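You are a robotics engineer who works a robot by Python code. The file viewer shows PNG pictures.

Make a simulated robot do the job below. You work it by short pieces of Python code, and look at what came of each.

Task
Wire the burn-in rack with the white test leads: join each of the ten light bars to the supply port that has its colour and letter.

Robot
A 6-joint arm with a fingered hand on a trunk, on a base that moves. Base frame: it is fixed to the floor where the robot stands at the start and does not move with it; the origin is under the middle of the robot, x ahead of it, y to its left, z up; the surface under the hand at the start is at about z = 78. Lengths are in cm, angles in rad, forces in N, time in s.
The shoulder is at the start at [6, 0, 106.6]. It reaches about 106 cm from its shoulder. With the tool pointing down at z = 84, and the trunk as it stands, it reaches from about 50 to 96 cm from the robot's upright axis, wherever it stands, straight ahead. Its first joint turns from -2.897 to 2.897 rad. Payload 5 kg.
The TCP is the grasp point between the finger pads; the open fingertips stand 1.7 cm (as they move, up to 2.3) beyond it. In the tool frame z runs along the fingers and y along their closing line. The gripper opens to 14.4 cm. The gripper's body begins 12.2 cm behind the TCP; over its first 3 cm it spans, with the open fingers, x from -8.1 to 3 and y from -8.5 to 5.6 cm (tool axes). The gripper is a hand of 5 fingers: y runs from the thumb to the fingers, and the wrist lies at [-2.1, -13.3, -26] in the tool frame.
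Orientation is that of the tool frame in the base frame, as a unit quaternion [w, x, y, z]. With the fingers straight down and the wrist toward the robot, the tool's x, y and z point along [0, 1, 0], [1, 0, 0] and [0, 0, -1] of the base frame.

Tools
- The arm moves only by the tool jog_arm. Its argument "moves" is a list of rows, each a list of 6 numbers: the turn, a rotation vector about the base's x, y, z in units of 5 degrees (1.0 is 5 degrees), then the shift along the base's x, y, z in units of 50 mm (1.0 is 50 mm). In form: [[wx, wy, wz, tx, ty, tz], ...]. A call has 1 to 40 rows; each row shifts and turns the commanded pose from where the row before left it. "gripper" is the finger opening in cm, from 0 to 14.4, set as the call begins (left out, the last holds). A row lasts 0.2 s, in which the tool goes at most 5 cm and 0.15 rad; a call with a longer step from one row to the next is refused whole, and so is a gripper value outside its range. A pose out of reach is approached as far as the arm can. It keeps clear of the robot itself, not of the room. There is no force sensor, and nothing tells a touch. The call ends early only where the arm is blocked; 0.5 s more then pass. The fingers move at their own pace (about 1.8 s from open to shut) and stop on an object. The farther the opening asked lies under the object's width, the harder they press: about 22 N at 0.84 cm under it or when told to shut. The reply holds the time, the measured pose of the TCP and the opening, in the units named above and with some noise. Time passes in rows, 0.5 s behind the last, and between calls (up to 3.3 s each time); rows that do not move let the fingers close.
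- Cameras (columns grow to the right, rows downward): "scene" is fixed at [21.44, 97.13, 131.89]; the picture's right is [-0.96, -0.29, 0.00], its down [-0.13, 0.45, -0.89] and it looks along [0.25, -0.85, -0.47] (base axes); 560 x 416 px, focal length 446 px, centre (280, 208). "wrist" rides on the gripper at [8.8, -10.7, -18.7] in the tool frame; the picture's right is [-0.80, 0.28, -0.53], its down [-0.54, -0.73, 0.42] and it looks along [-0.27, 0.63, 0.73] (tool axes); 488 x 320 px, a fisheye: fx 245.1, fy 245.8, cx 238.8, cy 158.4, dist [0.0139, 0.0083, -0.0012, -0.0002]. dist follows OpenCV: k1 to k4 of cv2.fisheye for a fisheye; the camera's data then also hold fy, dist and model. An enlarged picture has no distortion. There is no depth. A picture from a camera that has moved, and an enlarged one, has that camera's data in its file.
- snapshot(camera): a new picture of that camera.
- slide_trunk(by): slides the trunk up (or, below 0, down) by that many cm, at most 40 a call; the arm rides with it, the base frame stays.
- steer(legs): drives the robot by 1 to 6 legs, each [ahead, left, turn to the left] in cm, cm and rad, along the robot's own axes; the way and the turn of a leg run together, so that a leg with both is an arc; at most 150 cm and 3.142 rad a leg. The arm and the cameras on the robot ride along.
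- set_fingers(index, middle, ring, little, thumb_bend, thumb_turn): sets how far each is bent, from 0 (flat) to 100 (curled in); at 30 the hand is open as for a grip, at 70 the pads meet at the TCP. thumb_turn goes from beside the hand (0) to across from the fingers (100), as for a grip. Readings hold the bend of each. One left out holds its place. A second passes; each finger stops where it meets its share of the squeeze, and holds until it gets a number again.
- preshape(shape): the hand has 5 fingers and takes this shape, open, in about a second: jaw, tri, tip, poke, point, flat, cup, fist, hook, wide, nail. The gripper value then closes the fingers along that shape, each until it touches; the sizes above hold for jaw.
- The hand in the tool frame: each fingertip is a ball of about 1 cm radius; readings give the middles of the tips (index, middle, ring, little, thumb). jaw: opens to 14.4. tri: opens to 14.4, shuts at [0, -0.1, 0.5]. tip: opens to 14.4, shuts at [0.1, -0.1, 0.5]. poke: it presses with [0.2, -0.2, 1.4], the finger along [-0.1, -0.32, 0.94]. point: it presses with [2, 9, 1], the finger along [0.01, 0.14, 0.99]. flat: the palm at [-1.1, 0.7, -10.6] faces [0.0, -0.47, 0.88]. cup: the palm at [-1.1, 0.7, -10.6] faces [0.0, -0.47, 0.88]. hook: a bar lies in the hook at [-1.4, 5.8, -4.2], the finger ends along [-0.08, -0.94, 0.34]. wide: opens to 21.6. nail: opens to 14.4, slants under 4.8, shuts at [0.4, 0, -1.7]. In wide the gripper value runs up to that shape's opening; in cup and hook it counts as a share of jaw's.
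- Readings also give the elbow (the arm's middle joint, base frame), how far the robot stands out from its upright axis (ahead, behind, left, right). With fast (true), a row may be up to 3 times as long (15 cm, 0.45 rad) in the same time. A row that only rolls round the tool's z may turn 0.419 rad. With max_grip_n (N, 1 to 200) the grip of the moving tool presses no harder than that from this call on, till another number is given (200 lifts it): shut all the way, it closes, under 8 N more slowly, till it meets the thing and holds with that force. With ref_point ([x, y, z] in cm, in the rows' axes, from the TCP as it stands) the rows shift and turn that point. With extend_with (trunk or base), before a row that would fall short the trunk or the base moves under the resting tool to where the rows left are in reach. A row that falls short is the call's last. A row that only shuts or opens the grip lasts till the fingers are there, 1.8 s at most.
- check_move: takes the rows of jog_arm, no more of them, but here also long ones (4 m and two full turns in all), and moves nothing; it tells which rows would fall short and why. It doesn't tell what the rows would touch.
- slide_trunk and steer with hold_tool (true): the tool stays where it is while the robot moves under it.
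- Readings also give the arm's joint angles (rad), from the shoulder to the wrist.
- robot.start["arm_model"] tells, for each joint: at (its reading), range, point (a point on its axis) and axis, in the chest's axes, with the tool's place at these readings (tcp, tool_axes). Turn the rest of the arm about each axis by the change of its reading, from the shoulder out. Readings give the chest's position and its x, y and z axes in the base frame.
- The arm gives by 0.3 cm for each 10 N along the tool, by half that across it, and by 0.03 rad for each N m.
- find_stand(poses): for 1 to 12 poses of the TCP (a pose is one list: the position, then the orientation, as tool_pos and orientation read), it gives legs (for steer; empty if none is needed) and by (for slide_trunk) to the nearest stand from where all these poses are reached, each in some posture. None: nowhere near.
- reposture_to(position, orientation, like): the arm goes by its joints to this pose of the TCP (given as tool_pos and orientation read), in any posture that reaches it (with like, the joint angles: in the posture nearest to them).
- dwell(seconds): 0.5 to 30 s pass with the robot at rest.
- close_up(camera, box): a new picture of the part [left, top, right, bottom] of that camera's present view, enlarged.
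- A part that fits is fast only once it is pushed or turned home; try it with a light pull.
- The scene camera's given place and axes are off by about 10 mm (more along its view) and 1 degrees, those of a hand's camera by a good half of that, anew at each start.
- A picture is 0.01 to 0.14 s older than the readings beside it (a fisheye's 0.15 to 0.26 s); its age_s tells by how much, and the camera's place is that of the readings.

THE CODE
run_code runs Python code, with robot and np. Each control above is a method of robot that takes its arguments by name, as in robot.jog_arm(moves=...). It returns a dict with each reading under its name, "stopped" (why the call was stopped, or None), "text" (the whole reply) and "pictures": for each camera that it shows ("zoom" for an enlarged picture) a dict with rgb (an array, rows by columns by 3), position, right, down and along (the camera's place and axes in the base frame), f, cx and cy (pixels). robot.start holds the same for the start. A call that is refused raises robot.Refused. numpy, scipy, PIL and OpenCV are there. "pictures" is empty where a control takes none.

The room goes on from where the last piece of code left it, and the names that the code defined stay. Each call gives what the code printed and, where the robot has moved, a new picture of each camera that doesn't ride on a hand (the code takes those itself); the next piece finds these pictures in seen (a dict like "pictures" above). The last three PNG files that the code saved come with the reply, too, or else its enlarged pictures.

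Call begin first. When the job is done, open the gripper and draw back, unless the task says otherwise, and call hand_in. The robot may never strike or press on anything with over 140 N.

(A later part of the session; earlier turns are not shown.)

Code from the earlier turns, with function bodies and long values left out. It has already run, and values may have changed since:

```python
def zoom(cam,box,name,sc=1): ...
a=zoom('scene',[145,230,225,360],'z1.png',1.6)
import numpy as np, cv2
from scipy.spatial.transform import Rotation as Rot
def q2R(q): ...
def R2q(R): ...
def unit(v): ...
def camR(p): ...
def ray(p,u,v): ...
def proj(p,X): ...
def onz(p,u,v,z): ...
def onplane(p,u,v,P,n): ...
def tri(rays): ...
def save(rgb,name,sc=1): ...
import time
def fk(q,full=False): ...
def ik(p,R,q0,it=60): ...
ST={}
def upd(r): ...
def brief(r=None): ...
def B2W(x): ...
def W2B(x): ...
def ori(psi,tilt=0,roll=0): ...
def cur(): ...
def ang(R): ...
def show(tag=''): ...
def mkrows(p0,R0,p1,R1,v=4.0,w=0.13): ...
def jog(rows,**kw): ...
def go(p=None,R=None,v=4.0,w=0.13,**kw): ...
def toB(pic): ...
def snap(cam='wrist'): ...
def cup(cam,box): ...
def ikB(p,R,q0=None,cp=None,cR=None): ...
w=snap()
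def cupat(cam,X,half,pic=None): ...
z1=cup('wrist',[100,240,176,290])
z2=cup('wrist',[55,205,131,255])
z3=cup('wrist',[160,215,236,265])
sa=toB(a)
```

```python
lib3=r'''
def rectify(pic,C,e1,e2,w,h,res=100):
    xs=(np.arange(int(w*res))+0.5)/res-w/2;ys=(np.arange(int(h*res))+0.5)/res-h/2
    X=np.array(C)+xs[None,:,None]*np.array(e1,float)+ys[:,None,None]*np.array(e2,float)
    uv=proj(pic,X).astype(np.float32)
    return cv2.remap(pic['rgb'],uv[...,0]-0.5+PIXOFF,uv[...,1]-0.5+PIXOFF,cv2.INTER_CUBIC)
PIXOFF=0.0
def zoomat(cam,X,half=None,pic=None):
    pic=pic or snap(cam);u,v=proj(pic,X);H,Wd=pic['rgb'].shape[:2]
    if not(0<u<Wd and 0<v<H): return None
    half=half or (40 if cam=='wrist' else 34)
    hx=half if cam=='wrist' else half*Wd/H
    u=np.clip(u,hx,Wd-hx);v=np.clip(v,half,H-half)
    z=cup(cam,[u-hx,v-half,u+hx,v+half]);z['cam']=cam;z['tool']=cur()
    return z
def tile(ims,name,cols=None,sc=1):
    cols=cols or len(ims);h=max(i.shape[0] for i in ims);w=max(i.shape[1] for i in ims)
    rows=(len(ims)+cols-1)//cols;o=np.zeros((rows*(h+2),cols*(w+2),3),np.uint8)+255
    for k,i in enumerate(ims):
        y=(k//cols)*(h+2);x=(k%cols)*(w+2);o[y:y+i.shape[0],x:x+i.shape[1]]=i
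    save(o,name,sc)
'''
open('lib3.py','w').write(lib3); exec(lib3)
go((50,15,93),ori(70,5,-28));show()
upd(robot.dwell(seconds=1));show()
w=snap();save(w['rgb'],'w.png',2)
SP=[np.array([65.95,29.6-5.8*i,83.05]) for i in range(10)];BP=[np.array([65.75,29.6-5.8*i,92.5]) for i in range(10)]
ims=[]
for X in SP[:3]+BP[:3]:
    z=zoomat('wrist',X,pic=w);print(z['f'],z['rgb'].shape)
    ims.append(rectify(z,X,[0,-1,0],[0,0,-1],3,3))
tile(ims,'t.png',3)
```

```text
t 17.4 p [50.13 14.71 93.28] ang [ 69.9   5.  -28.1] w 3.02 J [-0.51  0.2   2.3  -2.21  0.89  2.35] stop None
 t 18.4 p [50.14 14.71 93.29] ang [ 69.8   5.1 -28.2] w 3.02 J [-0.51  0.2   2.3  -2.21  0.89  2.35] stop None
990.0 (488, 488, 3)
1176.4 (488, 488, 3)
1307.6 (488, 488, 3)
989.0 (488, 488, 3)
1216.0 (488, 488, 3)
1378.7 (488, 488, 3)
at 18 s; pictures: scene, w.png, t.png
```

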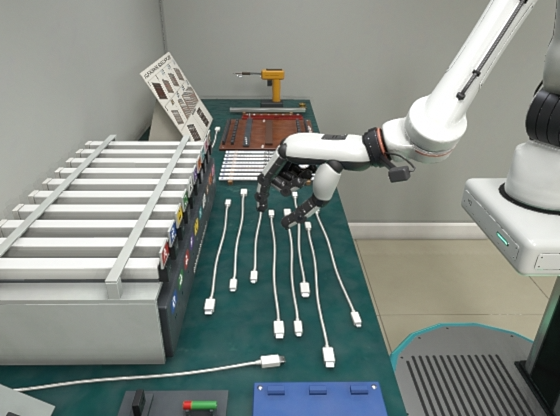

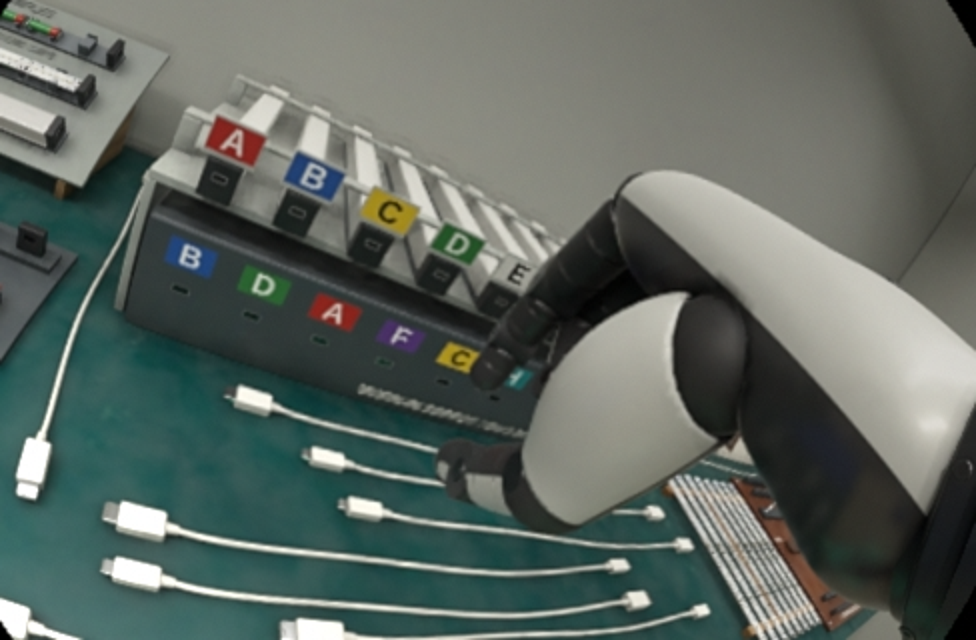

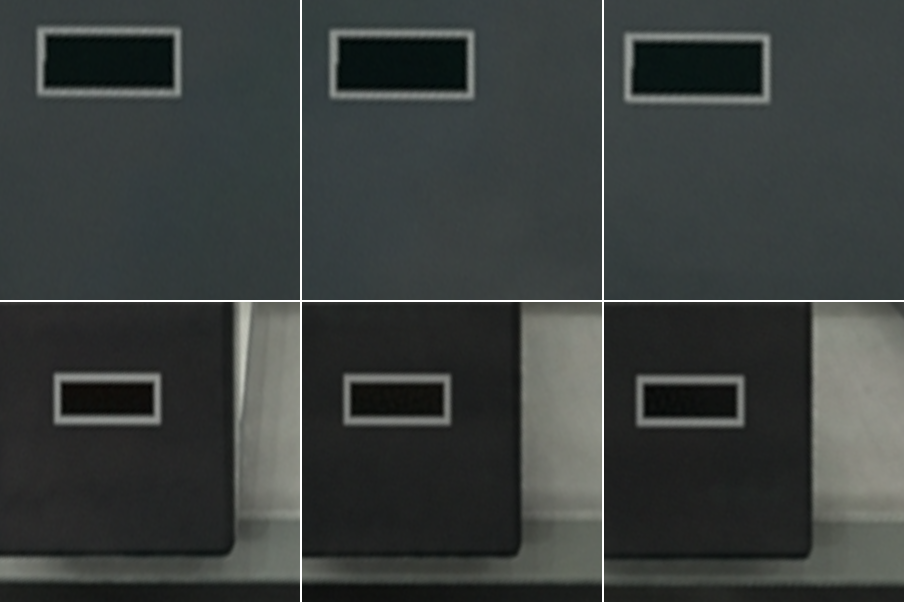

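```python
lib4=r'''
RIM={'A':(1.365,0.62),'C':(0.99,0.445)}
def rimtpl(kind,res=100,s=1.0):
    w,h=RIM[kind];w*=s;h*=s;W=int((w+0.4)*res)//2*2;H=int((h+0.4)*res)//2*2
    xs=(np.arange(W)+0.5-W/2)/res;ys=(np.arange(H)+0.5-H/2)/res
    d=np.maximum(np.abs(xs)[None,:]-w/2,np.abs(ys)[:,None]-h/2)
    g=np.exp(-d**2/(2*0.03**2));g2=np.exp(-d**2/(2*0.08**2))
    return (g-g2*g.sum()/g2.sum()).astype(np.float32)
def subpix(m):
    y,x=np.unravel_index(np.argmax(m),m.shape);dx=dy=0
    if 0<x<m.shape[1]-1: dx=0.5*(m[y,x-1]-m[y,x+1])/(m[y,x-1]-2*m[y,x]+m[y,x+1]-1e-12)
    if 0<y<m.shape[0]-1: dy=0.5*(m[y-1,x]-m[y+1,x])/(m[y-1,x]-2*m[y,x]+m[y+1,x]-1e-12)
    return x+dx,y+dy,float(m[y,x])
def findrim(z,X,kind,W=4.0,H=4.0):
    im=rectify(z,X,[0,-1,0],[0,0,-1],W,H);g=im.astype(np.float32).mean(2)
    g=np.minimum(g,170);g=g-cv2.GaussianBlur(g,(0,0),8)
    T=rimtpl(kind);m=cv2.matchTemplate(g,T,cv2.TM_CCOEFF_NORMED)
    x,y,s=subpix(m);x+=T.shape[1]/2;y+=T.shape[0]/2
    P=np.array(X)+np.array([0,-(x/100-W/2),-(y/100-H/2)])
    return P,proj(z,P),s,im
'''
open('lib4.py','w').write(lib4); exec(lib4)
OBS=[]
def collect(cam='wrist',maxd=60,thr=0.5):
    w=snap(cam);n=0;out=[]
    for k,X in enumerate(SP+BP):
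        if cam=='wrist' and np.linalg.norm(X-w['position'])>maxd: continue
        z=zoomat(cam,X,pic=w)
        if z is None: continue
        P,uv,s,im=findrim(z,X,'A' if k<10 else 'C')
        out.append((k,round(s,2)))
        if s>thr:
            o={kk:v for kk,v in z.items() if kk!='rgb'};o.update(k=k,uv=uv,s=s,view=ST['r']['t']);OBS.append(o)
    print(out)
t0=time.time();collect();print(time.time()-t0)
for p_,R_ in [((50,-3,93),ori(70,5,-28)),((50,-25,93),ori(70,5,-28)),((52,-30,96),ori(30,25,-15)),((55,-25,92),ori(0,30)),((55,-8,92),ori(0,30))]:
    go(p_,R_);upd(robot.dwell(seconds=1));show();collect()
```

```text
[(0, 0.95), (1, 0.94), (2, 0.93), (3, 0.93), (4, 0.92), (5, 0.89), (6, 0.31), (7, 0.13), (8, 0.18), (10, 0.93), (11, 0.93), (12, 0.93), (13, 0.93), (14, 0.93), (15, 0.29), (16, 0.12), (17, 0.0), (18, 0.83)]
17.354833126068115
 t 20.9 p [49.91 -2.89 92.89] ang [ 70.    5.  -27.9] w 3.02 J [-0.03  0.1   2.45 -2.82  0.68  2.76] stop None
[(1, 0.94), (2, 0.93), (3, 0.94), (4, 0.93), (5, 0.91), (6, 0.9), (7, 0.87), (8, 0.81), (9, 0.36), (11, 0.91), (12, 0.92), (13, 0.93), (14, 0.92), (15, 0.93), (16, 0.91), (17, 0.91), (18, 0.32), (19, 0.45)]
 t 22.6 p [50.07 -5.19 93.07] ang [ 69.4   4.6 -27.3] w 3.02 J [ 0.03  0.1   2.44 -2.85  0.64  2.78] stop None
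[(1, 0.94), (2, 0.91), (3, 0.91), (4, 0.9), (5, 0.88), (6, 0.85), (7, 0.83), (8, 0.66), (9, 0.77), (11, 0.92), (12, 0.92), (13, 0.92), (14, 0.92), (15, 0.91), (16, 0.9), (17, 0.89), (18, 0.35), (19, 0.34)]
 t 25.4 p [ 52.05 -30.03  95.99] ang [ 29.9  24.5 -15.1] w 3.02 J [ 0.48  0.22  2.11 -2.55  0.26  3.02] stop None
[(6, 0.65), (7, 0.78), (8, 0.78), (9, 0.74), (17, 0.91), (18, 0.89), (19, 0.88)]
 t 27.8 p [ 54.88 -24.97  92.07] ang [ 0.1 30.5 -0.3] w 3.02 J [ 0.24  0.35  1.96 -1.46  0.61  2.43] stop None
[(7, 0.58), (8, 0.45), (9, 0.46), (17, 0.85), (18, 0.8), (19, 0.76)]
 t 30.2 p [55.07 -7.85 91.98] ang [-0.1 30.  -0.1] w 3.04 J [-0.11  0.34  1.99 -1.4   0.9   2.48] stop None
[(4, 0.74), (5, 0.62), (6, 0.51), (7, 0.47), (8, 0.45), (9, 0.44), (14, 0.9), (15, 0.88), (16, 0.82), (17, 0.76), (18, 0.74), (19, 0.69)]
at 30 s; pictures: scene, 141_zoom.png, 142_zoom.png, 143_zoom.png
```

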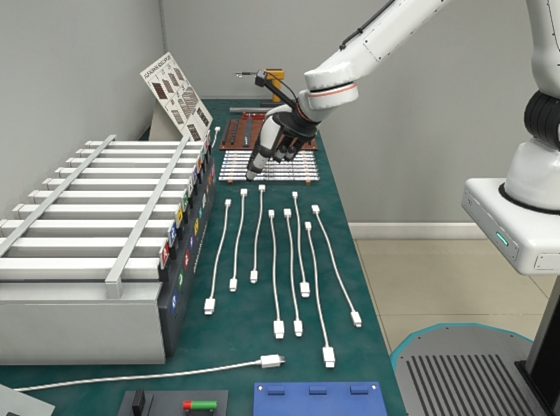

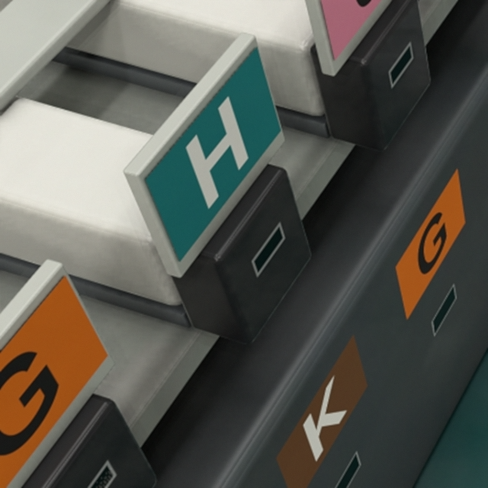

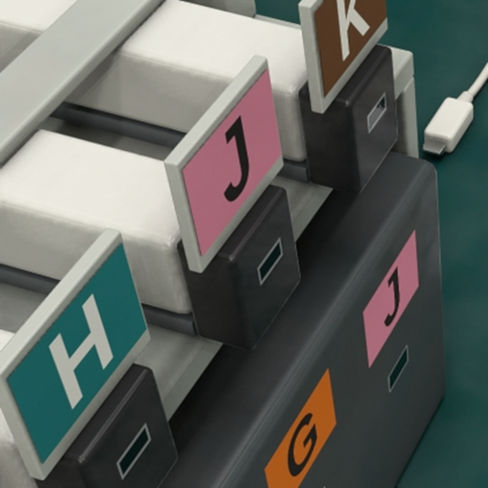

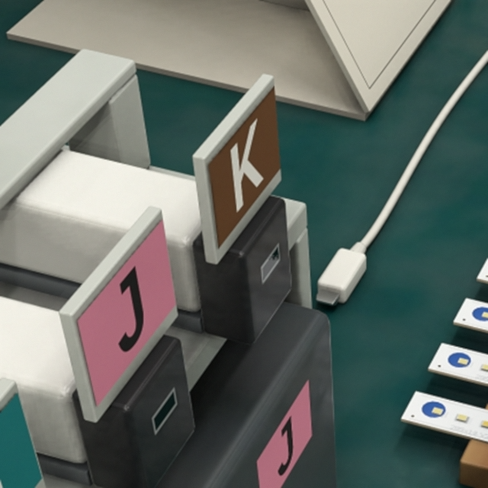

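```python
def quiet(): save(np.zeros((8,8,3),np.uint8),'q.png')
for p_,R_ in [((55,8,90),ori(0,30)),((55,24,90),ori(0,30)),((52,27,95),ori(-20,25,0)),((52,20,93),ori(30,20,-15)),((50,18,98),ori(110,-10,-10))]:
    q,e=ikB(np.array(p_),R_)
    if e>1e-3: print('skip',p_);continue
    go(p_,R_);upd(robot.dwell(seconds=1));show();collect(maxd=45)
collect('scene',thr=0.4)
quiet()
```

```text
t 32.4 p [54.87  8.   89.96] ang [ 0.  30.1  0.3] w 3.04 J [-0.42  0.46  1.86 -1.35  1.14  2.54] stop None
[(2, 0.77), (3, 0.71), (4, 0.61), (5, 0.55), (6, 0.52), (7, 0.47), (11, 0.83), (12, 0.91), (13, 0.89), (14, 0.86), (15, 0.82), (16, 0.78), (17, 0.78), (18, 0.74)]
 t 34.6 p [55.   23.86 89.98] ang [ 0.1 29.8  0.1] w 3.04 J [-0.66  0.65  1.54 -1.29  1.42  2.45] stop None
[(0, 0.84), (1, 0.78), (2, 0.72), (3, 0.61), (4, 0.55), (10, 0.9), (11, 0.9), (12, 0.88), (13, 0.84), (14, 0.8), (15, 0.79)]
 t 36.6 p [52.23 26.98 95.04] ang [-20.   25.2  -0.2] w 3.04 J [-0.7   0.8   1.13 -1.32  2.02  2.19] stop None
[(0, 0.47), (1, 0.34), (2, 0.31), (3, 0.26), (10, 0.84), (11, 0.79), (12, 0.73), (13, 0.68), (14, 0.62), (15, 0.56)]
 t 39.5 p [51.94 19.9  93.02] ang [ 29.8  20.1 -15.2] w 3.04 J [-0.65  0.42  1.9  -1.55  1.22  2.23] stop None
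[(0, 0.92), (1, 0.94), (2, 0.91), (3, 0.86), (4, 0.81), (10, 0.92), (11, 0.91), (12, 0.91), (13, 0.9), (14, 0.87), (15, 0.84)]
 t 43.3 p [49.97 18.16 97.9 ] ang [110.1 -10.2  -9.8] w 3.04 J [-0.34  0.08  2.1  -0.82  0.22  0.59] stop None
[(0, 0.93), (1, 0.93), (2, 0.92), (10, 0.92), (11, 0.93), (12, 0.62), (13, 0.5), (14, 0.14)]
[(0, 0.51), (1, 0.37), (2, 0.33), (3, 0.23), (4, 0.22), (5, 0.14), (6, 0.2), (7, 0.25), (8, 0.12), (9, 0.24), (10, 0.69), (11, 0.56), (12, 0.52), (13, 0.57), (14, 0.3), (15, 0.24), (16, 0.33), (17, 0.24), (18, 0.26), (19, 0.25)]
at 43 s; pictures: scene, q.png
```

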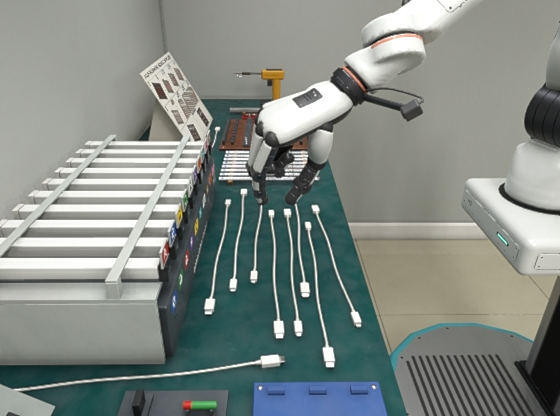

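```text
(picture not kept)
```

```python
from scipy.optimize import least_squares
WO=[o for o in OBS if o['cam']=='wrist' and o['s']>0.55]
def corr(pic,x):
    d=dict(pic);Rc=camR(pic);Rn=Rc@Rot.from_rotvec(x[3:6]).as_matrix()
    d['position']=np.array(pic['position'])+Rc@x[:3];d['right'],d['down'],d['along']=Rn.T
    return d
views=sorted(set(o['view'] for o in WO))
def resid(x,pv=False):
    P=x[6:66].reshape(20,3);out=[]
    V=x[66:].reshape(-1,6) if len(x)>66 else None
    for o in WO:
        c=corr(o,x[:6]+(V[views.index(o['view'])] if V is not None else 0));X=P[o['k']]
        oo,d=ray(c,*o['uv']);e=(X-oo)-d*np.dot(X-oo,d);out.append(e@camR(c)[:,:2])
    out=np.array(out)
    if pv: return out
    if V is not None: return np.r_[out.ravel()/0.01,(V/[.05,.05,.05,.002,.002,.002]).ravel()]
    return out.ravel()/0.03
x0=np.r_[np.zeros(6),np.array(SP+BP).ravel()]
sol=least_squares(resid,x0,loss='soft_l1');x=sol.x
print(x[:6],np.degrees(x[3:6]));print(x[6:].reshape(20,3));e=resid(x,True);print('rms',e.std(0))
for v in views:
    ee=np.array([e[i] for i,o in enumerate(WO) if o['view']==v]);print(v,len(ee),ee.mean(0),ee.std(0))
```

```text
[ 0.003  0.163 -0.39  -0.008 -0.002  0.   ] [-0.455 -0.096  0.013]
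[[ 65.928  30.224  83.409]
 [ 65.886  24.421  83.332]
 [ 65.786  18.606  83.327]
 [ 65.708  12.791  83.327]
 [ 65.677   6.991  83.284]
 [ 65.558   1.177  83.321]
 [ 65.526  -4.66   83.268]
 [ 65.371 -10.416  83.341]
 [ 65.336 -16.288  83.269]
 [ 65.161 -22.02   83.405]
 [ 65.869  30.226  92.614]
 [ 65.817  24.422  92.568]
 [ 65.748  18.621  92.548]
 [ 65.686  12.798  92.53 ]
 [ 65.619   6.983  92.522]
 [ 65.548   1.167  92.494]
 [ 65.467  -4.652  92.491]
 [ 65.379 -10.419  92.522]
 [ 65.326 -16.131  92.567]
 [ 65.208 -21.928  92.608]]
rms [0.047 0.045]
18.4 12 [-0.035  0.021] [0.056 0.054]
20.9 15 [-0.014  0.001] [0.016 0.012]
22.6 16 [ 0.006 -0.069] [0.037 0.047]
25.4 7 [0.024 0.02 ] [0.045 0.012]
27.8 4 [ 0.013 -0.048] [0.027 0.018]
30.2 8 [ 0.071 -0.002] [0.036 0.014]
32.4 11 [-0.031 -0.002] [0.019 0.009]
34.6 10 [-0.009  0.017] [0.01  0.015]
36.6 6 [-0.004  0.002] [0.003 0.003]
39.5 11 [ 0.074 -0.006] [0.024 0.011]
43.3 6 [0.023 0.078] [0.015 0.01 ]
at 43 s; pictures: none, as the robot has not moved
```

```python
x1=np.r_[x,np.zeros(6*len(views))]
sol=least_squares(resid,x1,loss='soft_l1');x1=sol.x
print(x1[:6],np.degrees(x1[3:6]));P=x1[6:66].reshape(20,3);print(P);e=resid(x1,True);print('rms',e.std(0))
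print(x1[66:].reshape(-1,6)*[1,1,1,1000,1000,1000])
i=np.arange(10)
for row in(P[:10],P[10:]):
    c=np.polyfit(i,row,1);print(c,(row-(np.outer(i,c[0])+c[1])).std(0))
```

```text
[ 0.027  0.034 -0.515 -0.009  0.001 -0.002] [-0.532  0.037 -0.092]
[[ 65.818  30.173  83.532]
 [ 65.758  24.381  83.503]
 [ 65.675  18.586  83.493]
 [ 65.602  12.797  83.494]
 [ 65.507   7.007  83.504]
 [ 65.408   1.213  83.514]
 [ 65.377  -4.591  83.477]
 [ 65.289 -10.387  83.48 ]
 [ 65.208 -16.173  83.48 ]
 [ 65.097 -21.961  83.501]
 [ 65.845  30.185  92.689]
 [ 65.769  24.394  92.685]
 [ 65.69   18.599  92.682]
 [ 65.618  12.799  92.679]
 [ 65.533   7.003  92.683]
 [ 65.452   1.211  92.68 ]
 [ 65.375  -4.588  92.676]
 [ 65.302 -10.389  92.669]
 [ 65.217 -16.161  92.685]
 [ 65.085 -21.927  92.739]]
rms [0.011 0.018]
[[-0.129  0.009 -0.02  -0.619  1.986  1.734]
 [ 0.047  0.012  0.013  0.805 -2.354  0.259]
 [-0.05  -0.027  0.198  2.017 -1.393  0.754]
 [-0.025  0.015 -0.015 -0.801 -0.168 -0.432]
 [ 0.04  -0.041 -0.028  0.336  0.576  0.065]
 [ 0.039  0.001  0.05  -0.29   0.521 -2.205]
 [-0.01  -0.004 -0.037 -0.354 -0.379  0.669]
 [-0.     0.011 -0.025  0.617  0.194 -1.415]
 [-0.01   0.009 -0.009  0.953  0.087  0.883]
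 [ 0.079 -0.035 -0.009 -0.426  0.673 -1.915]
 [-0.014  0.045  0.037 -2.499 -0.178  0.702]]
[[-0.079 -5.793 -0.003]
 [65.83  30.174 83.513]] [0.015 0.004 0.013]
[[-0.081 -5.793  0.002]
 [65.856 30.18  92.677]] [0.015 0.012 0.017]
at 43 s; pictures: none, as the robot has not moved
```

```python
Pw=B2W(P)
PHI=0.3012;RB=Rot.from_rotvec([0,0,PHI]).as_matrix()
Pn=W2B(Pw);print(Pn.mean(0),Pn[:,0].std())
A0=Pn[:,0].mean();bm=Pn[:,1].mean();zm=Pn[:,2].mean()
SP=[np.array([A0,bm+5.8*(4.5-i),zm-4.6]) for i in range(10)];BP=[np.array([A0,bm+5.8*(4.5-i),zm+4.6]) for i in range(10)]
print(SP[0],BP[9])
CAL={'wrist':x1[:6].copy(),'scene':np.zeros(6)}
def snap(cam='wrist'):
    z=corr(toB(robot.snapshot(camera=cam)['pictures'][cam]),CAL[cam]);z['cam']=cam;z['tool']=cur();return z
def cup(cam,box):
    z=corr(toB(robot.close_up(camera=cam,box=[int(round(x)) for x in box])['pictures']['zoom']),CAL[cam]);z['cam']=cam;z['tool']=cur();return z
go((52,22,92),ori(90,0));upd(robot.dwell(seconds=1));show()
w=snap();save(w['rgb'],'w.png',2)
for n,X in dict(L1a=[51.8,39.7,78.5],L2=[50.0,33.05,78.5],L3=[47.1,29.15,78.5],L4=[38.15,41.6,78.5],L5=[35,40.7,78.5],L9=[37.3,49.2,78.5]).items(): print(n,W2B(X),proj(w,W2B(X))*2)
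```

```text
[65.418  5.012 88.092] 0.016982643233874682
[65.418 31.112 83.492] [ 65.418 -21.088  92.692]
 t 45.7 p [52.1  22.08 92.  ] ang [90.   0.1  0.4] w 3.04 J [-0.39  0.32  1.88 -0.73  0.48  0.78] stop None
L1a [61.246 22.545 78.5  ] [414.728 357.229]
L2 [57.554 16.729 78.5  ] [459.228 431.43 ]
L3 [53.627 13.865 78.5  ] [473.638 490.936]
L4 [48.774 28.409 78.5  ] [275.617 457.067]
L5 [45.499 28.484 78.5  ] [252.445 499.489]
L9 [50.217 35.919 78.5  ] [190.813 379.176]
at 46 s; pictures: scene, w.png
```

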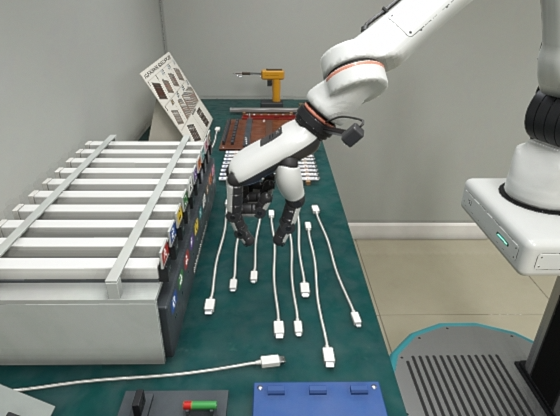

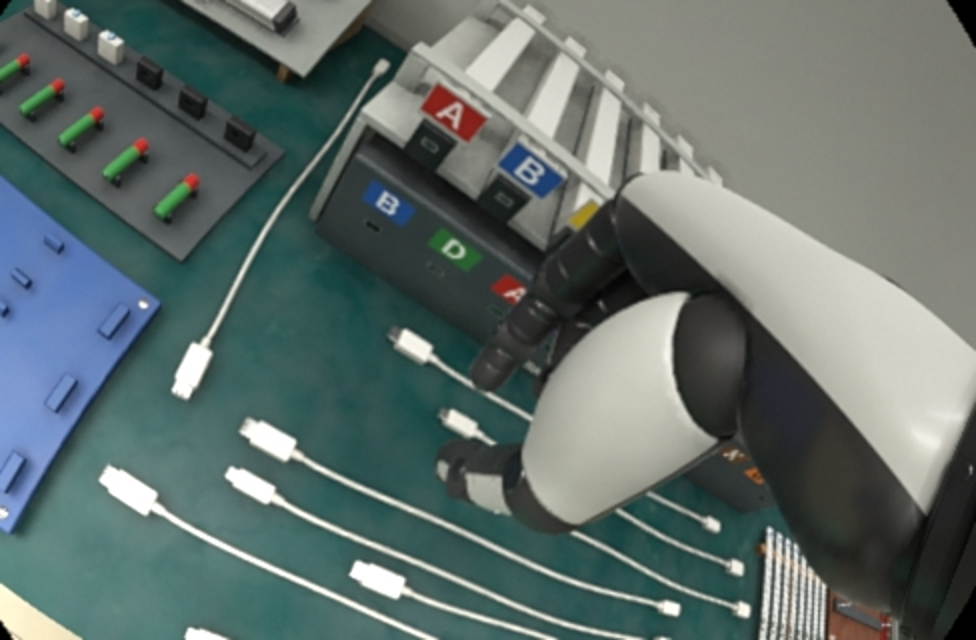

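```python
PV=[]
def pv(cam,X,half=None):
    z=zoomat(cam,X,half);PV.append(z);return z
Xm=np.array([47.3,28.8,78.7])
za=pv('wrist',Xm,48)
go((62,20,86),ori(100,-5,-25));upd(robot.dwell(seconds=1));show()
```

```text
t 48.7 p [61.88 19.84 86.01] ang [100.1  -5.2 -25.2] w 3.04 J [-0.32  0.55  1.96 -2.84  0.56  2.62] stop None
at 49 s; pictures: scene, 241_zoom.png
```

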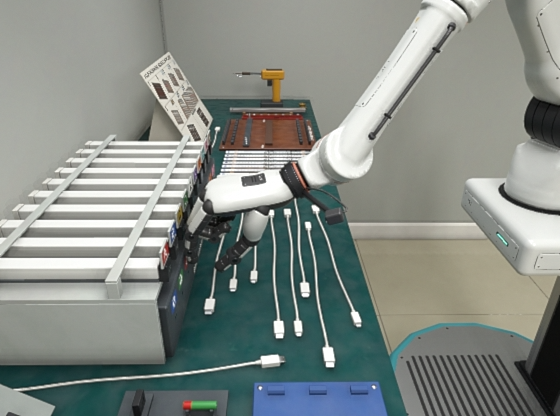

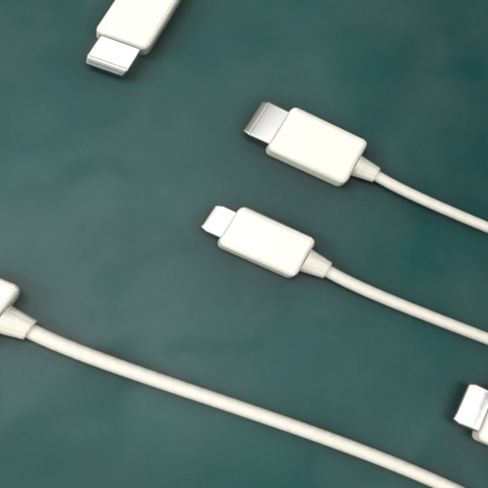

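```python
zb=pv('wrist',Xm,48)
go((55,20,90),ori(100,-5,-15));upd(robot.dwell(seconds=1));show()
zc=pv('wrist',Xm,48)
go((47,17,88),ori(75,15,-10));upd(robot.dwell(seconds=1));show()
zd=pv('wrist',Xm,48)
ze=pv('scene',Xm)
tile([zb['rgb'],zc['rgb'],zd['rgb'],ze['rgb']],'t.png',2)
```

```text
t 50.7 p [55.09 20.03 90.01] ang [100.1  -4.8 -15.3] w 3.04 J [-0.35  0.33  2.06 -2.2   0.3   2.14] stop None
 t 53.0 p [46.89 16.98 88.06] ang [74.8 15.1 -9.7] w 3.04 J [-0.34  0.18  2.33 -2.31  0.36  2.72] stop None
at 53 s; pictures: scene, t.png
```

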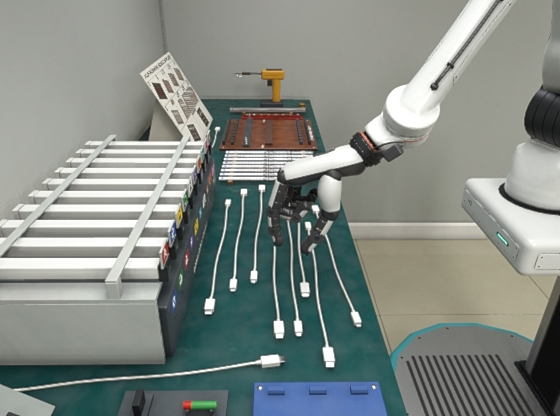

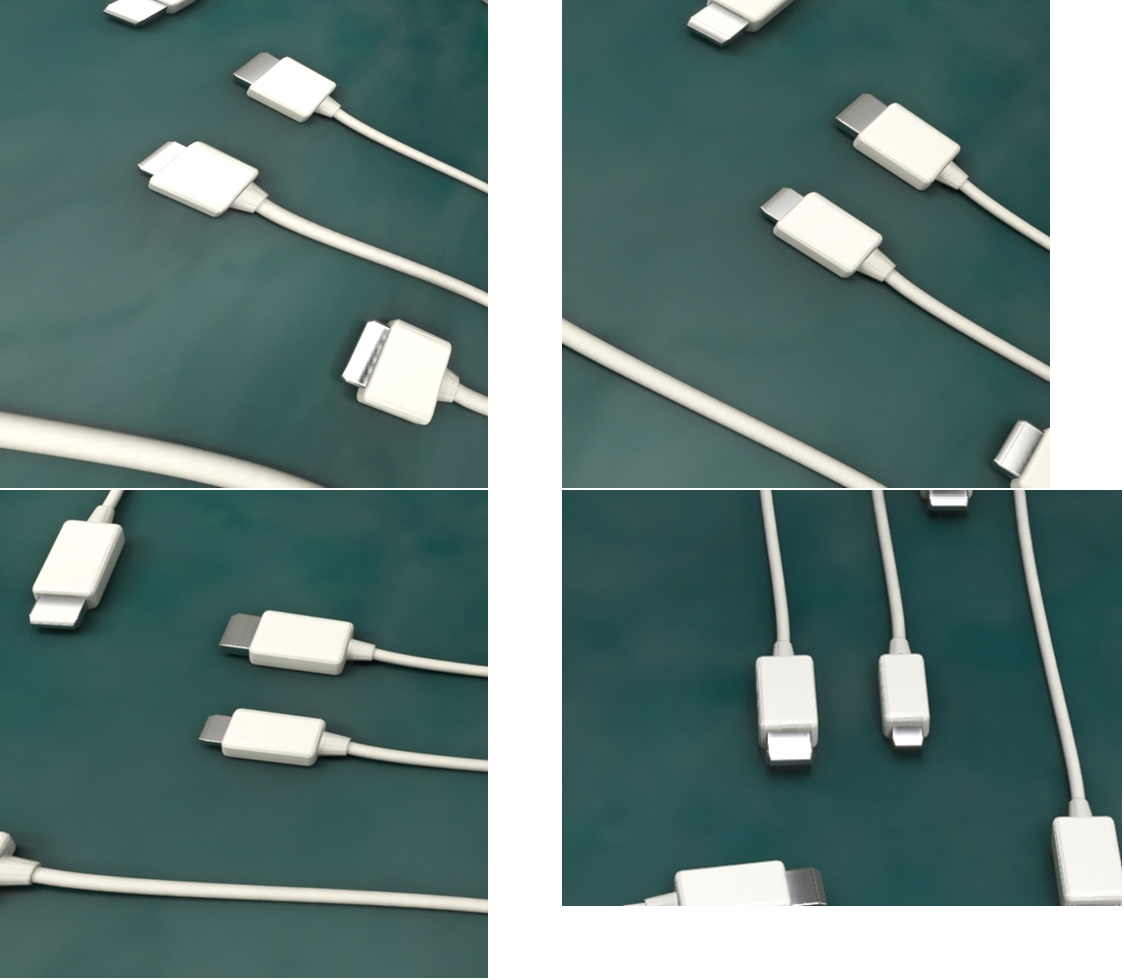

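```python
lib5=r'''
from scipy.optimize import least_squares
from scipy.spatial import ConvexHull
from scipy.ndimage import map_coordinates, gaussian_filter
# L,W,H,r,M,w,h,c,ci,S,r1,r2
DIM={'A':np.array([2.8,1.7,1.0,0.15,1.0,1.2,0.45,0.2,0.08,0.8,0.35,0.25]),'C':np.array([2.5,1.3,0.85,0.15,0.7,0.83,0.26,0.15,0.06,0.8,0.33,0.25])}
_dirs=np.array([[np.cos(a)*np.cos(b),np.sin(a)*np.cos(b),np.sin(b)] for a in np.linspace(0,np.pi/2,4) for b in np.linspace(0,np.pi/2,4)[:-1]]+[[0,0,1.]])
_sg=np.array([[i,j,k] for i in(-1,1) for j in(-1,1) for k in(-1,1)],float)
def plugverts(d):
    L,W,H,r,M,w,h,c,ci,S,r1,r2=d
    body=((np.array([L/2-r,W/2-r,H/2-r])+r*_dirs)[None]*_sg[:,None]).reshape(-1,3)+[-L/2,0,0]
    met=np.array([[x,j*(w/2-k),l*(h/2-k)] for x,k in((0,0),(M-c,0),(M,ci)) for j in(-1,1) for l in(-1,1)])
    t=np.linspace(0,2*np.pi,12,endpoint=False)
    rel=np.array([[x,rr*np.cos(a),rr*np.sin(a)] for x,rr in((-L,r1),(-L-S,r2)) for a in t])
    return [body,met,rel]
def plugR(yaw,pitch=0,roll=0): return Rot.from_euler('ZYX',[yaw,-pitch,roll],degrees=True).as_matrix()
def plugang(R):
    e=Rot.from_matrix(R).as_euler('ZYX',degrees=True);return np.array([e[0],-e[1],e[2]])
def inside(h,pts,m=0):
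    return (pts@h.equations[:,:2].T+h.equations[:,2]).max(1)<m
def silsamples(z,P,R,d,step=3.0,parts=(0,1,2)):
    V=plugverts(d);U=[proj(z,v@R.T+P) for v in V];Hs=[ConvexHull(u) for u in U];out=[]
    for k in parts:
        idx=Hs[k].vertices;u=U[k];cen=u[idx].mean(0);acc=0
        for i,j in zip(idx,np.roll(idx,-1)):
            e=u[j]-u[i];l=np.linalg.norm(e)
            if l<1e-6: continue
            n=np.array([e[1],-e[0]])/l
            if np.dot(n,u[i]-cen)<0:n=-n
            while acc<l:
                t=acc/l;pt=u[i]+t*e;acc+=step
                if any(inside(Hs[m],pt[None],1.5)[0] for m in range(3) if m!=k): continue
                out.append((k,i,j,t,n[0],n[1]))
            acc-=l
    return np.array(out)
def samp3d(S,d):
    V=plugverts(d);off=np.cumsum([0]+[len(v) for v in V]);A=np.concatenate(V);k=S[:,0].astype(int)
    return A[off[k]+S[:,1].astype(int)]*(1-S[:,3:4])+A[off[k]+S[:,2].astype(int)]*S[:,3:4]
def chan(z):
    if 'g' not in z: z['g']=gaussian_filter(np.minimum(z['rgb'][...,0].astype(np.float32),205),0.6)
    return z['g']
def occl(z,X):
    """points hidden by the finger spheres (z['occ']: centres and radii)"""
    m=np.zeros(len(X),bool);o=np.array(z['position']);D=X-o;L=np.linalg.norm(D,axis=1);D=D/L[:,None]
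    for c,r in z.get('occ',[]):
        t=D@(c-o);dd=np.linalg.norm(c-o-D*t[:,None],axis=1)
        m|=(dd<r)&(t-np.sqrt(np.maximum(r*r-dd*dd,0))*0.5<L)
    return m
def edges(z,P,R,d,rng,parts=(0,1,2),gmin=7):
    S=silsamples(z,P,R,d,parts=parts);X=samp3d(S,d)@R.T+P;u=proj(z,X);n=S[:,4:6];g=chan(z)
    ts=np.arange(-rng-1,rng+1.01,0.5);pts=u[:,None,:]+ts[None,:,None]*n[:,None,:]
    v=map_coordinates(g,[pts[...,1]-0.5,pts[...,0]-0.5],order=1,mode='nearest')
    gr=(v[:,:-2]-v[:,2:]);tt=ts[1:-1]
    vo=np.concatenate([v[:,5:],np.repeat(v[:,-1:],3,1)],1)
    sc=gr*np.exp(-tt**2/(2*(rng*0.9)**2))*np.where(vo<135,1,0.3)
    b=sc[:,1:-1].argmax(1)+1;I=np.arange(len(b));g0,g1,g2=gr[I,b-1],gr[I,b],gr[I,b+1]
    t=tt[b]+0.5*np.clip(0.5*(g0-g2)/np.minimum(g0-2*g1+g2,-1e-6),-1,1)
    Hh,Ww=g.shape
    ok=(g1>gmin)&(u[:,0]>2)&(u[:,1]>2)&(u[:,0]<Ww-2)&(u[:,1]<Hh-2)&~occl(z,X)
    return S[ok],(u+t[:,None]*n)[ok],np.minimum(g1[ok]/25,1),len(S)
def fitplug(zs,P,R,kind,prior=None,rngs=(12,8,5,3,2),free=(),shift=0.0,parts=(0,1,2)):
    """prior(P,R)-> extra residuals. shift: sigma (cm) of a per-view sideways shift"""
    P=np.array(P,float);d=DIM[kind].copy();free=list(free);sh=np.zeros((len(zs),2));nf=len(free)
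    for rng in rngs:
        zz=[corr(z,np.r_[s,0,0,0,0]) for z,s in zip(zs,sh)]
        E=[edges(z,P,R,d,rng,parts) for z in zz]
        for z,q in zip(zs,zz): z['g']=q['g']
        def unpack(x):
            dd=d.copy();dd[free]+=x[6:6+nf]
            return P+x[:3],Rot.from_rotvec(x[3:6]).as_matrix()@R,dd,(sh+x[6+nf:].reshape(-1,2) if shift else sh)
        def f(x,raw=False):
            p,r,dd,s=unpack(x);o=[]
            for z,(S,t,w,_),ss in zip(zs,E,s):
                if len(S)==0: o.append(np.zeros(0));continue
                e=((proj(z,samp3d(S,dd)@r.T+p-camR(z)[:,:2]@ss)-t)*S[:,4:6]).sum(1)
                if raw: o.append(e);continue
                c=max(0.6,rng/5);o.append(w*np.sign(e)*c*np.sqrt(np.log1p((e/c)**2))/1.0)
            if raw: return o
            if prior: o.append(np.atleast_1d(prior(p,r)))
            if shift: o.append((s/shift).ravel())
            o.append(x[:6]*[.3,.3,.3,1,1,1]);o.append(x[6:6+nf]*3)
            return np.concatenate(o)
        so=least_squares(f,np.zeros(6+nf+(2*len(zs) if shift else 0)),method='lm',max_nfev=300)
        raw=f(so.x,True);P,R,d,sh=unpack(so.x)
    cov=np.linalg.pinv(so.jac.T@so.jac)
    return dict(P=P,R=R,d=d,sh=sh,kind=kind,inl=[int((np.abs(e)<1).sum()) for e in raw],n=[e[3] for e in E],rms=[round(float(np.sqrt(np.mean(np.minimum(e**2,4)))),2) if len(e) else None for e in raw],sd=np.sqrt(np.diag(cov))[:6])
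def drawplug(z,F,i=None,half=None,size=400,extra=()):
    P,R,d=F['P'],F['R'],F['d']
    if i is not None: P=P-camR(z)[:,:2]@F['sh'][i]
    c=proj(z,P+R@[-0.8,0,0]);dist=np.linalg.norm(P-z['position'])
    half=(half or 2.8)*np.linalg.norm(proj(z,P+camR(z)[:,0]*0.1)-proj(z,P))*10
    s=size/(2*half);M=np.array([[s,0,-s*(c[0]-half-0.5)-0.5],[0,s,-s*(c[1]-half-0.5)-0.5]])
    im=cv2.warpAffine(z['rgb'],M,(size,size),flags=cv2.INTER_CUBIC)
    T=lambda X:(proj(z,X)-c+half)*s-0.5
    S=silsamples(z,P,R,d,step=4/s*2);X=samp3d(S,d)@R.T+P;oc=occl(z,X)
    for u,o in zip(T(X),oc): cv2.circle(im,tuple(int(v) for v in u*16),14,(0,120,255) if o else (255,0,0),-1,cv2.LINE_AA,4)
    for poly,col in extra: cv2.polylines(im,[(T(np.array(poly))*16).astype(np.int32)],True,col,1,cv2.LINE_AA,4)
    return im
'''
open('lib5.py','w').write(lib5); exec(lib5)
XA,_=tri([ray(za,275,128),ray(zd,257,148),ray(zc,867-562,128)]);XC,_=tri([ray(za,228,228),ray(zd,228,242),ray(zc,792-562,214)]);print(XA,XC)
zs=[za,zb,zc,zd]
FA=fitplug(zs,XA,plugR(88),'A',rngs=(14,10,6),shift=0.05)
FA=fitplug(zs,FA['P'],FA['R'],'A',rngs=(6,4,3,2,2),free=range(12),shift=0.05)
FC=fitplug(zs,XC,plugR(88),'C',rngs=(14,10,6),shift=0.05)
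FC=fitplug(zs,FC['P'],FC['R'],'C',rngs=(6,4,3,2,2),free=range(12),shift=0.05)
for F in(FA,FC): print(F['P'],plugang(F['R']),F['d'],F['inl'],F['n'],F['rms'],F['sh'].ravel())
tile([drawplug(z,F,i,size=280) for F in(FA,FC) for i,z in enumerate(zs)],'t.png',4)
```

```text
[49.614 30.481 77.972] [46.177 29.998 78.486]
[49.274 30.403 78.892] [ 91.077  -1.207 -10.29 ] [2.804 1.687 0.834 0.203 0.885 1.125 0.608 0.18  0.098 0.798 0.363 0.256] [111, 85, 111, 120] [117, 94, 122, 126] [0.39, 0.55, 0.43, 0.34] [-0.067  0.168  0.179 -0.048  0.006  0.011 -0.163  0.027]
[46.011 30.027 79.01 ] [90.524  0.13  -9.786] [2.578 1.301 0.867 0.199 0.64  0.81  0.032 0.178 0.074 0.797 0.357 0.252] [107, 106, 113, 110] [109, 112, 120, 118] [0.23, 0.31, 0.37, 0.49] [-0.064  0.197  0.17  -0.051 -0.     0.012 -0.164  0.004]
at 53 s; pictures: t.png
```

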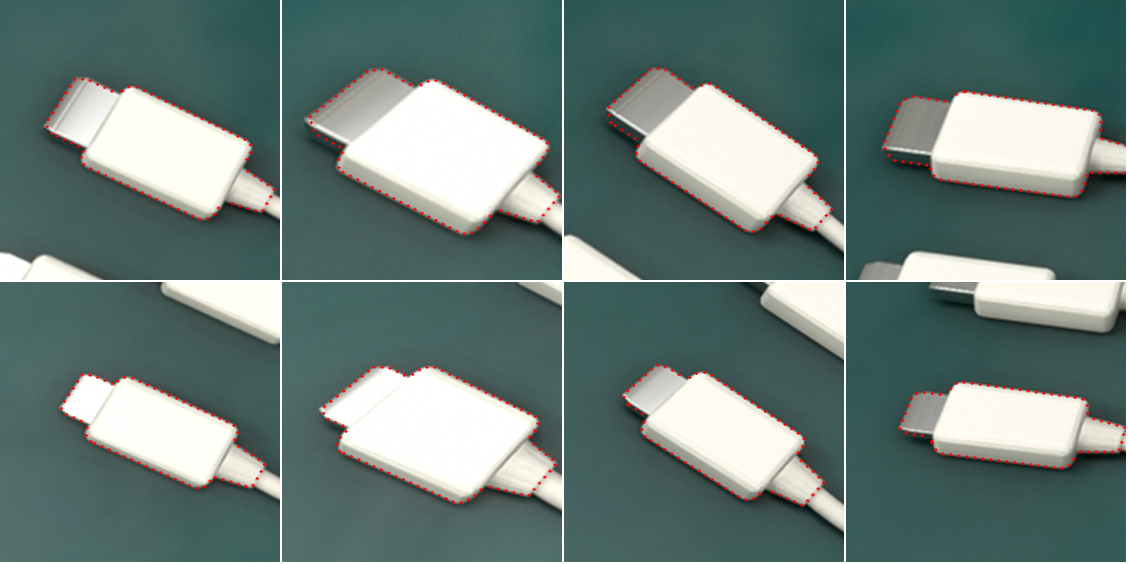

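```python
src=open('lib5.py').read()
src=src.replace("            e=u[j]-u[i];l=np.linalg.norm(e)\n","            e=u[j]-u[i];l=np.linalg.norm(e)\n            if k==1 and (V[1][i][2]<0 or V[1][j][2]<0): continue\n")
open('lib5.py','w').write(src);exec(src)
flat=lambda p,r: plugang(r)[1:]/0.1
FA=fitplug(zs,FA['P'],plugR(91),'A',rngs=(6,4,3,2,2),free=[0,1,2,3,4,5,9,10,11],shift=0.1,prior=flat)
FC=fitplug(zs,FC['P'],plugR(91),'C',rngs=(6,4,3,2,2),free=[0,1,2,3,4,5,9,10,11],shift=0.1,prior=flat)
for F in(FA,FC): print(F['P'],plugang(F['R']),F['d'],F['inl'],F['n'],F['rms'],F['sh'].ravel())
go((50,15,93),ori(70,5,-28));upd(robot.dwell(seconds=1));show()
w=snap();FR=[zoomat('wrist',SP[1]+[0,0,1.5],pic=w),zoomat('wrist',BP[1]+[0,0,1.5],pic=w)]
ims=[]
for z,X,k in zip(FR,(SP[1],BP[1]),'AC'):
    Pm,uv,s,_=findrim(z,X,k);print(Pm-X,s)
    ims.append(rectify(z,Pm+[0,0,1.5],[0,-1,0],[0,0,-1],6,7,80))
tile(ims,'t.png')
```

```text
[49.204 30.393 79.055] [91.68   0.002 -0.   ] [2.798 1.6   1.007 0.205 0.88  1.168 0.45  0.2   0.08  0.79  0.358 0.256] [104, 83, 110, 112] [106, 86, 112, 114] [0.17, 0.18, 0.15, 0.24] [-0.063  0.191  0.175 -0.048  0.011  0.008 -0.177  0.009]
[45.995 30.03  79.048] [90.604 -0.004  0.001] [2.584 1.243 0.912 0.199 0.629 0.786 0.26  0.15  0.06  0.792 0.359 0.254] [89, 102, 110, 108] [92, 105, 112, 110] [0.18, 0.2, 0.19, 0.26] [-0.065  0.2    0.17  -0.045  0.002  0.013 -0.169 -0.001]
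 t 55.1 p [49.94 15.05 92.92] ang [ 70.1   5.  -28.1] w 3.04 J [-0.5   0.21  2.3  -2.21  0.9   2.36] stop None
[ 0.     0.012 -0.075] 0.8817152976989746
[ 0.     0.022 -0.056] 0.9047836661338806
at 55 s; pictures: scene, t.png
```

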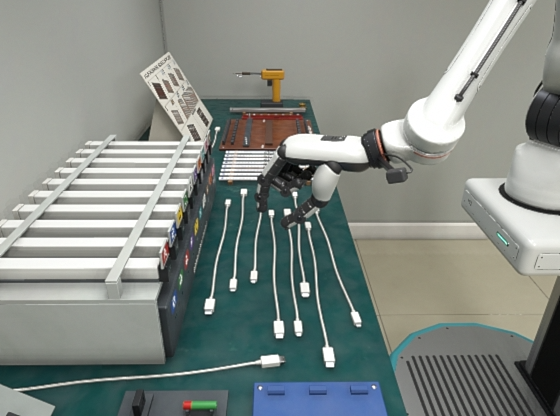

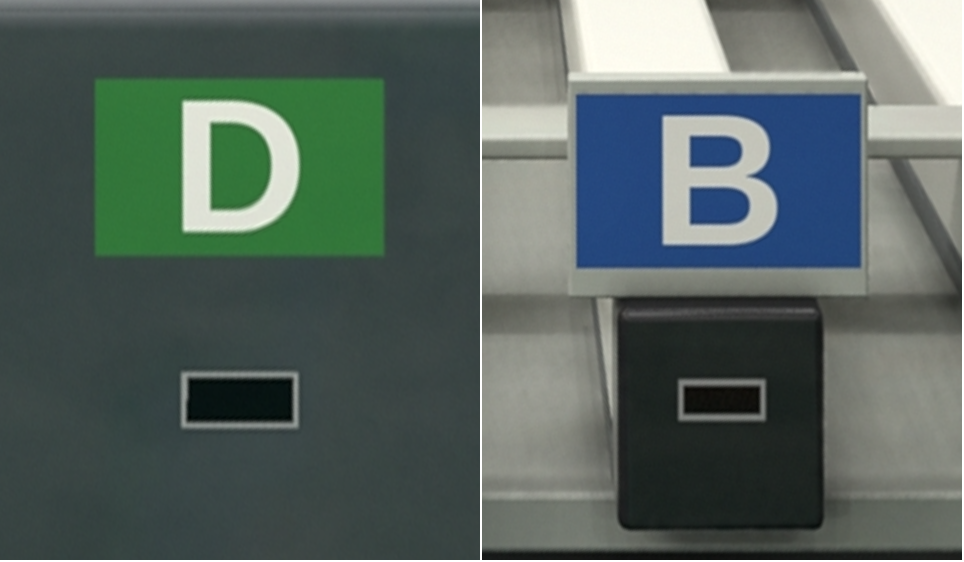

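```python
DIM['A']=np.array([2.8,1.6,1.0,0.2,0.9,1.2,0.45,0.2,0.08,0.8,0.36,0.255]);DIM['C']=np.array([2.6,1.25,0.9,0.2,0.65,0.83,0.26,0.15,0.06,0.8,0.36,0.255])
go((45,15,105),ori(70,5,0));show()
def rect(C,w,h): return np.array([C+[0,w/2,h/2],C+[0,-w/2,h/2],C+[0,-w/2,-h/2],C+[0,w/2,-h/2]])
sc=snap('scene')
SZ=[zoomat('scene',X,pic=sc) for X in(SP[0]+[0,-3,2],BP[1]+[0,0,0],SP[4]+[0,0,2],BP[5],(SP[8]+BP[8])/2+[0,0,1])]
TAGA=0.45;TAGZ=2.9
def overlay(z,s=1.5):
    im=cv2.resize(z['rgb'],None,fx=s,fy=s,interpolation=cv2.INTER_CUBIC)
    for i in range(10):
        for q in(rect(SP[i]+[0,0,2.9],3.6,2.2),rect(SP[i],*RIM['A']),rect(BP[i],*RIM['C']),rect(BP[i]+[TAGA,0,TAGZ],3.6,2.2)):
            cv2.polylines(im,[((proj(z,q)*s-0.5)*16).astype(np.int32)],True,(255,0,255),1,cv2.LINE_AA,4)
    return im
tile([overlay(SZ[0],1),overlay(SZ[4],1)],'t.png')
for z in SZ: print(z['f'],z['cx'],z['cy'])
```

```text
t 56.4 p [ 45.1   14.93 105.14] ang [70.1  4.7 -0.2] w 3.04 J [-0.37 -0.06  2.   -0.78  0.84  0.87] stop None
2717.3 907.0 -315.5
2717.3 913.0 -29.4
2717.3 791.3 68.0
2731.0 784.7 336.5
2731.0 711.3 440.5
at 56 s; pictures: scene, t.png
```

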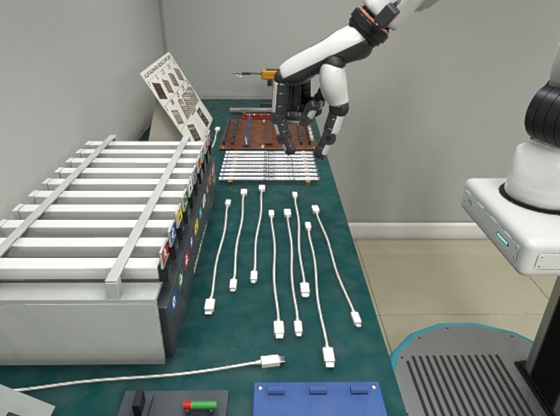

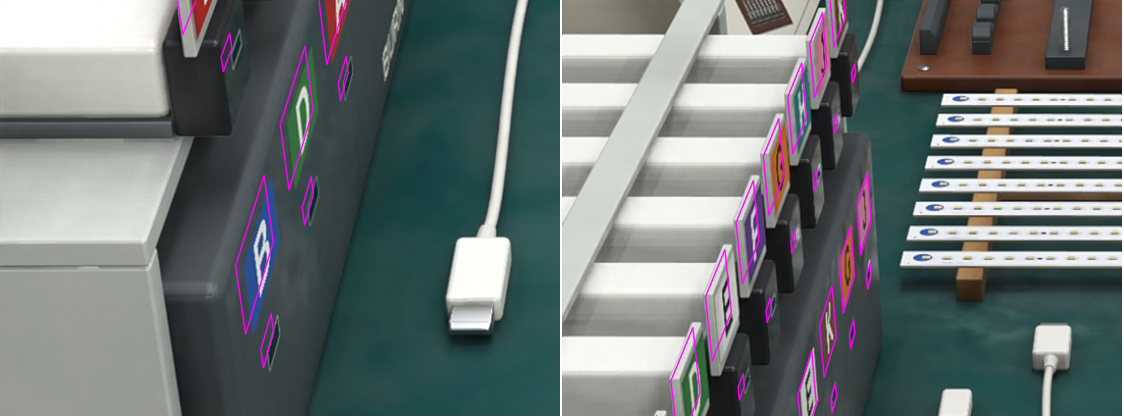

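```python
lib6=r'''
COL=dict(A=(170,35,35),B=(35,75,150),C=(215,180,40),D=(50,125,55),E=(210,210,205),F=(90,50,150),G=(210,100,25),H=(25,125,125),J=(220,120,165),K=(100,60,30))
SUP='BDAFCHEKGJ';BAR='ABCDEFGHJK'
def rect(C,w,h): return np.array([C+[0,w/2,h/2],C+[0,-w/2,h/2],C+[0,-w/2,-h/2],C+[0,w/2,-h/2]])
def rackitems():
    it=[]
    for i in range(10):
        it.append(('lab',i,rect(SP[i]+[0,0,2.9],3.6,2.2),np.array(COL[SUP[i]])-np.array([60,68,70.])))
        if BAR[i]!='E': it.append(('tag',i,rect(BP[i]+[TAGA,0,TAGZ],3.6,2.2),np.array(COL[BAR[i]])-np.array([170,175,168.])))
        it.append(('rimA',i,rect(SP[i],*RIM['A']),None));it.append(('rimC',i,rect(BP[i],*RIM['C']),None))
    return it
def rackedges(z,rng,use=None):
    if 'c' not in z: z['c']=[gaussian_filter(z['rgb'][...,k].astype(np.float32),0.6) for k in range(3)]
    Hh,Ww=z['rgb'].shape[:2];out=[]
    for name,i,q,dc in rackitems():
        if use and not use(name,i): continue
        if ((q-z['position'])@z['along']).min()<3: continue
        u=proj(z,q);cen=u.mean(0)
        if cen[0]<-60 or cen[1]<-60 or cen[0]>Ww+60 or cen[1]>Hh+60: continue
        for k in range(4):
            e=u[(k+1)%4]-u[k];l=np.linalg.norm(e);n=np.array([e[1],-e[0]])/l
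            if np.dot(n,u[k]-cen)<0:n=-n
            m=max(2,int(l/5));t=0.15+0.7*(np.arange(m)+0.5)/m
            X=q[k]+t[:,None]*(q[(k+1)%4]-q[k]);p=proj(z,X)
            ok=(p[:,0]>rng+3)&(p[:,1]>rng+3)&(p[:,0]<Ww-rng-3)&(p[:,1]<Hh-rng-3)&~occl(z,X)
            if not ok.any(): continue
            X=X[ok];p=p[ok]
            wid=2*np.dot(n,u[k]-cen);rr=rng if dc is not None else min(rng,wid*0.45)
            if dc is None and (wid<5 or rng>wid*0.8): continue
            ts=np.arange(-np.ceil(rr)-2,np.ceil(rr)+2.01,0.5);pts=p[:,None]+ts[None,:,None]*n
            v=np.stack([map_coordinates(c,[pts[...,1]-0.5,pts[...,0]-0.5],order=1,mode='nearest') for c in z['c']],-1)
            if dc is not None:
                g=(v[:,2:-4]-v[:,4:-2]);s=g@unit(dc);s=s-1.0*np.linalg.norm(g-s[...,None]*unit(dc),axis=-1);thr=np.linalg.norm(dc)*0.1
                if name=='lab': s=s*(np.linalg.norm(v[:,6:]-[60,68,70],axis=-1)<70)
            else:
                g=v.mean(-1);s=g[:,3:-3]-0.5*(g[:,:-6]+g[:,6:]);s=s*(g[:,3:-3]<185);thr=5
            tt=ts[3:-3];b=(s*np.exp(-tt**2/(2*max(rr,1)**2)))[:,1:-1].argmax(1)+1;I=np.arange(len(b));g0,g1,g2=s[I,b-1],s[I,b],s[I,b+1]
            t=tt[b]+0.5*np.clip(0.5*(g0-g2)/np.minimum(g0-2*g1+g2,-1e-6),-1,1)
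            for j in np.where(g1>thr)[0]: out.append(np.r_[X[j],p[j]+t[j]*n,n,['lab','tag','rimA','rimC'].index(name),i])
    return np.array(out).reshape(-1,9)
def rob(e,c): return np.sign(e)*c*np.sqrt(np.log1p((e/c)**2))
def fitcam(zs,sig,rngs=(10,6,3,2),use=None,freetag=False,x=None):
    global TAGA,TAGZ
    x=np.zeros(6) if x is None else x
    for rng in rngs:
        E=[]
        for z in zs:
            q=corr(z,x);E.append(rackedges(q,rng,use));z['c']=q['c']
        def f(y,raw=False):
            o=[]
            for z,e in zip(zs,E):
                X=e[:,:3]+(e[:,7:8]==1)*np.array([y[6],0,y[7]])*freetag
                o.append(((proj(corr(z,y[:6]),X)-e[:,3:5])*e[:,5:7]).sum(1))
            o=np.concatenate(o)
            return o if raw else np.r_[rob(o,max(0.6,rng/5)),y[:6]/sig,y[6:]]
        so=least_squares(f,np.r_[x,0,0],method='lm');x=so.x[:6];raw=f(so.x,True)
        if freetag: TAGA+=so.x[6];TAGZ+=so.x[7]
    return x,raw,np.concatenate(E)
'''
open('lib6.py','w').write(lib6); exec(lib6)
TAGA=0.45;TAGZ=2.95
for z in FR:
    xx,raw,E=fitcam([z],np.array([.2,.2,.2,.004,.004,.004]),use=lambda n,i:n!='tag');print(xx,len(raw),np.median(np.abs(raw)))
xs,raw,E=fitcam(SZ,np.array([1,1,1,.02,.02,.02]),rngs=(12,8,5,3,2),use=lambda n,i:n!='tag');print(xs,len(raw),np.median(np.abs(raw)))
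xs,raw,E=fitcam(SZ,np.array([1,1,1,.02,.02,.02]),rngs=(8,5,3,2,2),freetag=True,x=xs);print(xs,len(raw),np.median(np.abs(raw)),TAGA,TAGZ)
for k in range(4): print(k,[(int(((E[:,7]==k)&(E[:,8]==i)).sum()),round(float(np.median(np.abs(raw[(E[:,7]==k)&(E[:,8]==i)]))),2)) for i in range(10) if ((E[:,7]==k)&(E[:,8]==i)).any()])
tile([overlay(corr(SZ[0],xs),1),overlay(corr(SZ[4],xs),1)],'t.png')
```

```text
[ 0.037 -0.008  0.053  0.001 -0.001  0.001] 282 0.2377283642289486
[-0.016  0.008  0.077  0.001  0.     0.002] 75 0.2705851221872684
[-1.113  0.256  0.821  0.002  0.009 -0.005] 1128 0.21743980527597462
[-1.081  0.185  0.719  0.002  0.009 -0.005] 1756 0.21927753791159663 0.3906200178468319 2.6352247401517066
0 [(64, 0.14), (88, 0.33), (115, 0.15), (93, 0.15), (93, 0.17), (103, 0.32), (86, 0.24), (55, 0.34), (66, 0.31), (62, 0.19)]
1 [(113, 0.23), (90, 0.15), (92, 0.5), (79, 0.14), (82, 0.18), (74, 0.26), (53, 0.14), (30, 0.37), (15, 0.13)]
2 [(20, 0.34), (18, 0.34), (32, 0.47), (28, 0.39), (28, 0.26), (22, 0.47), (19, 0.23), (9, 0.63)]
3 [(32, 0.1), (24, 0.07), (20, 0.06), (22, 0.15), (21, 0.15), (8, 1.02)]
at 56 s; pictures: t.png
```

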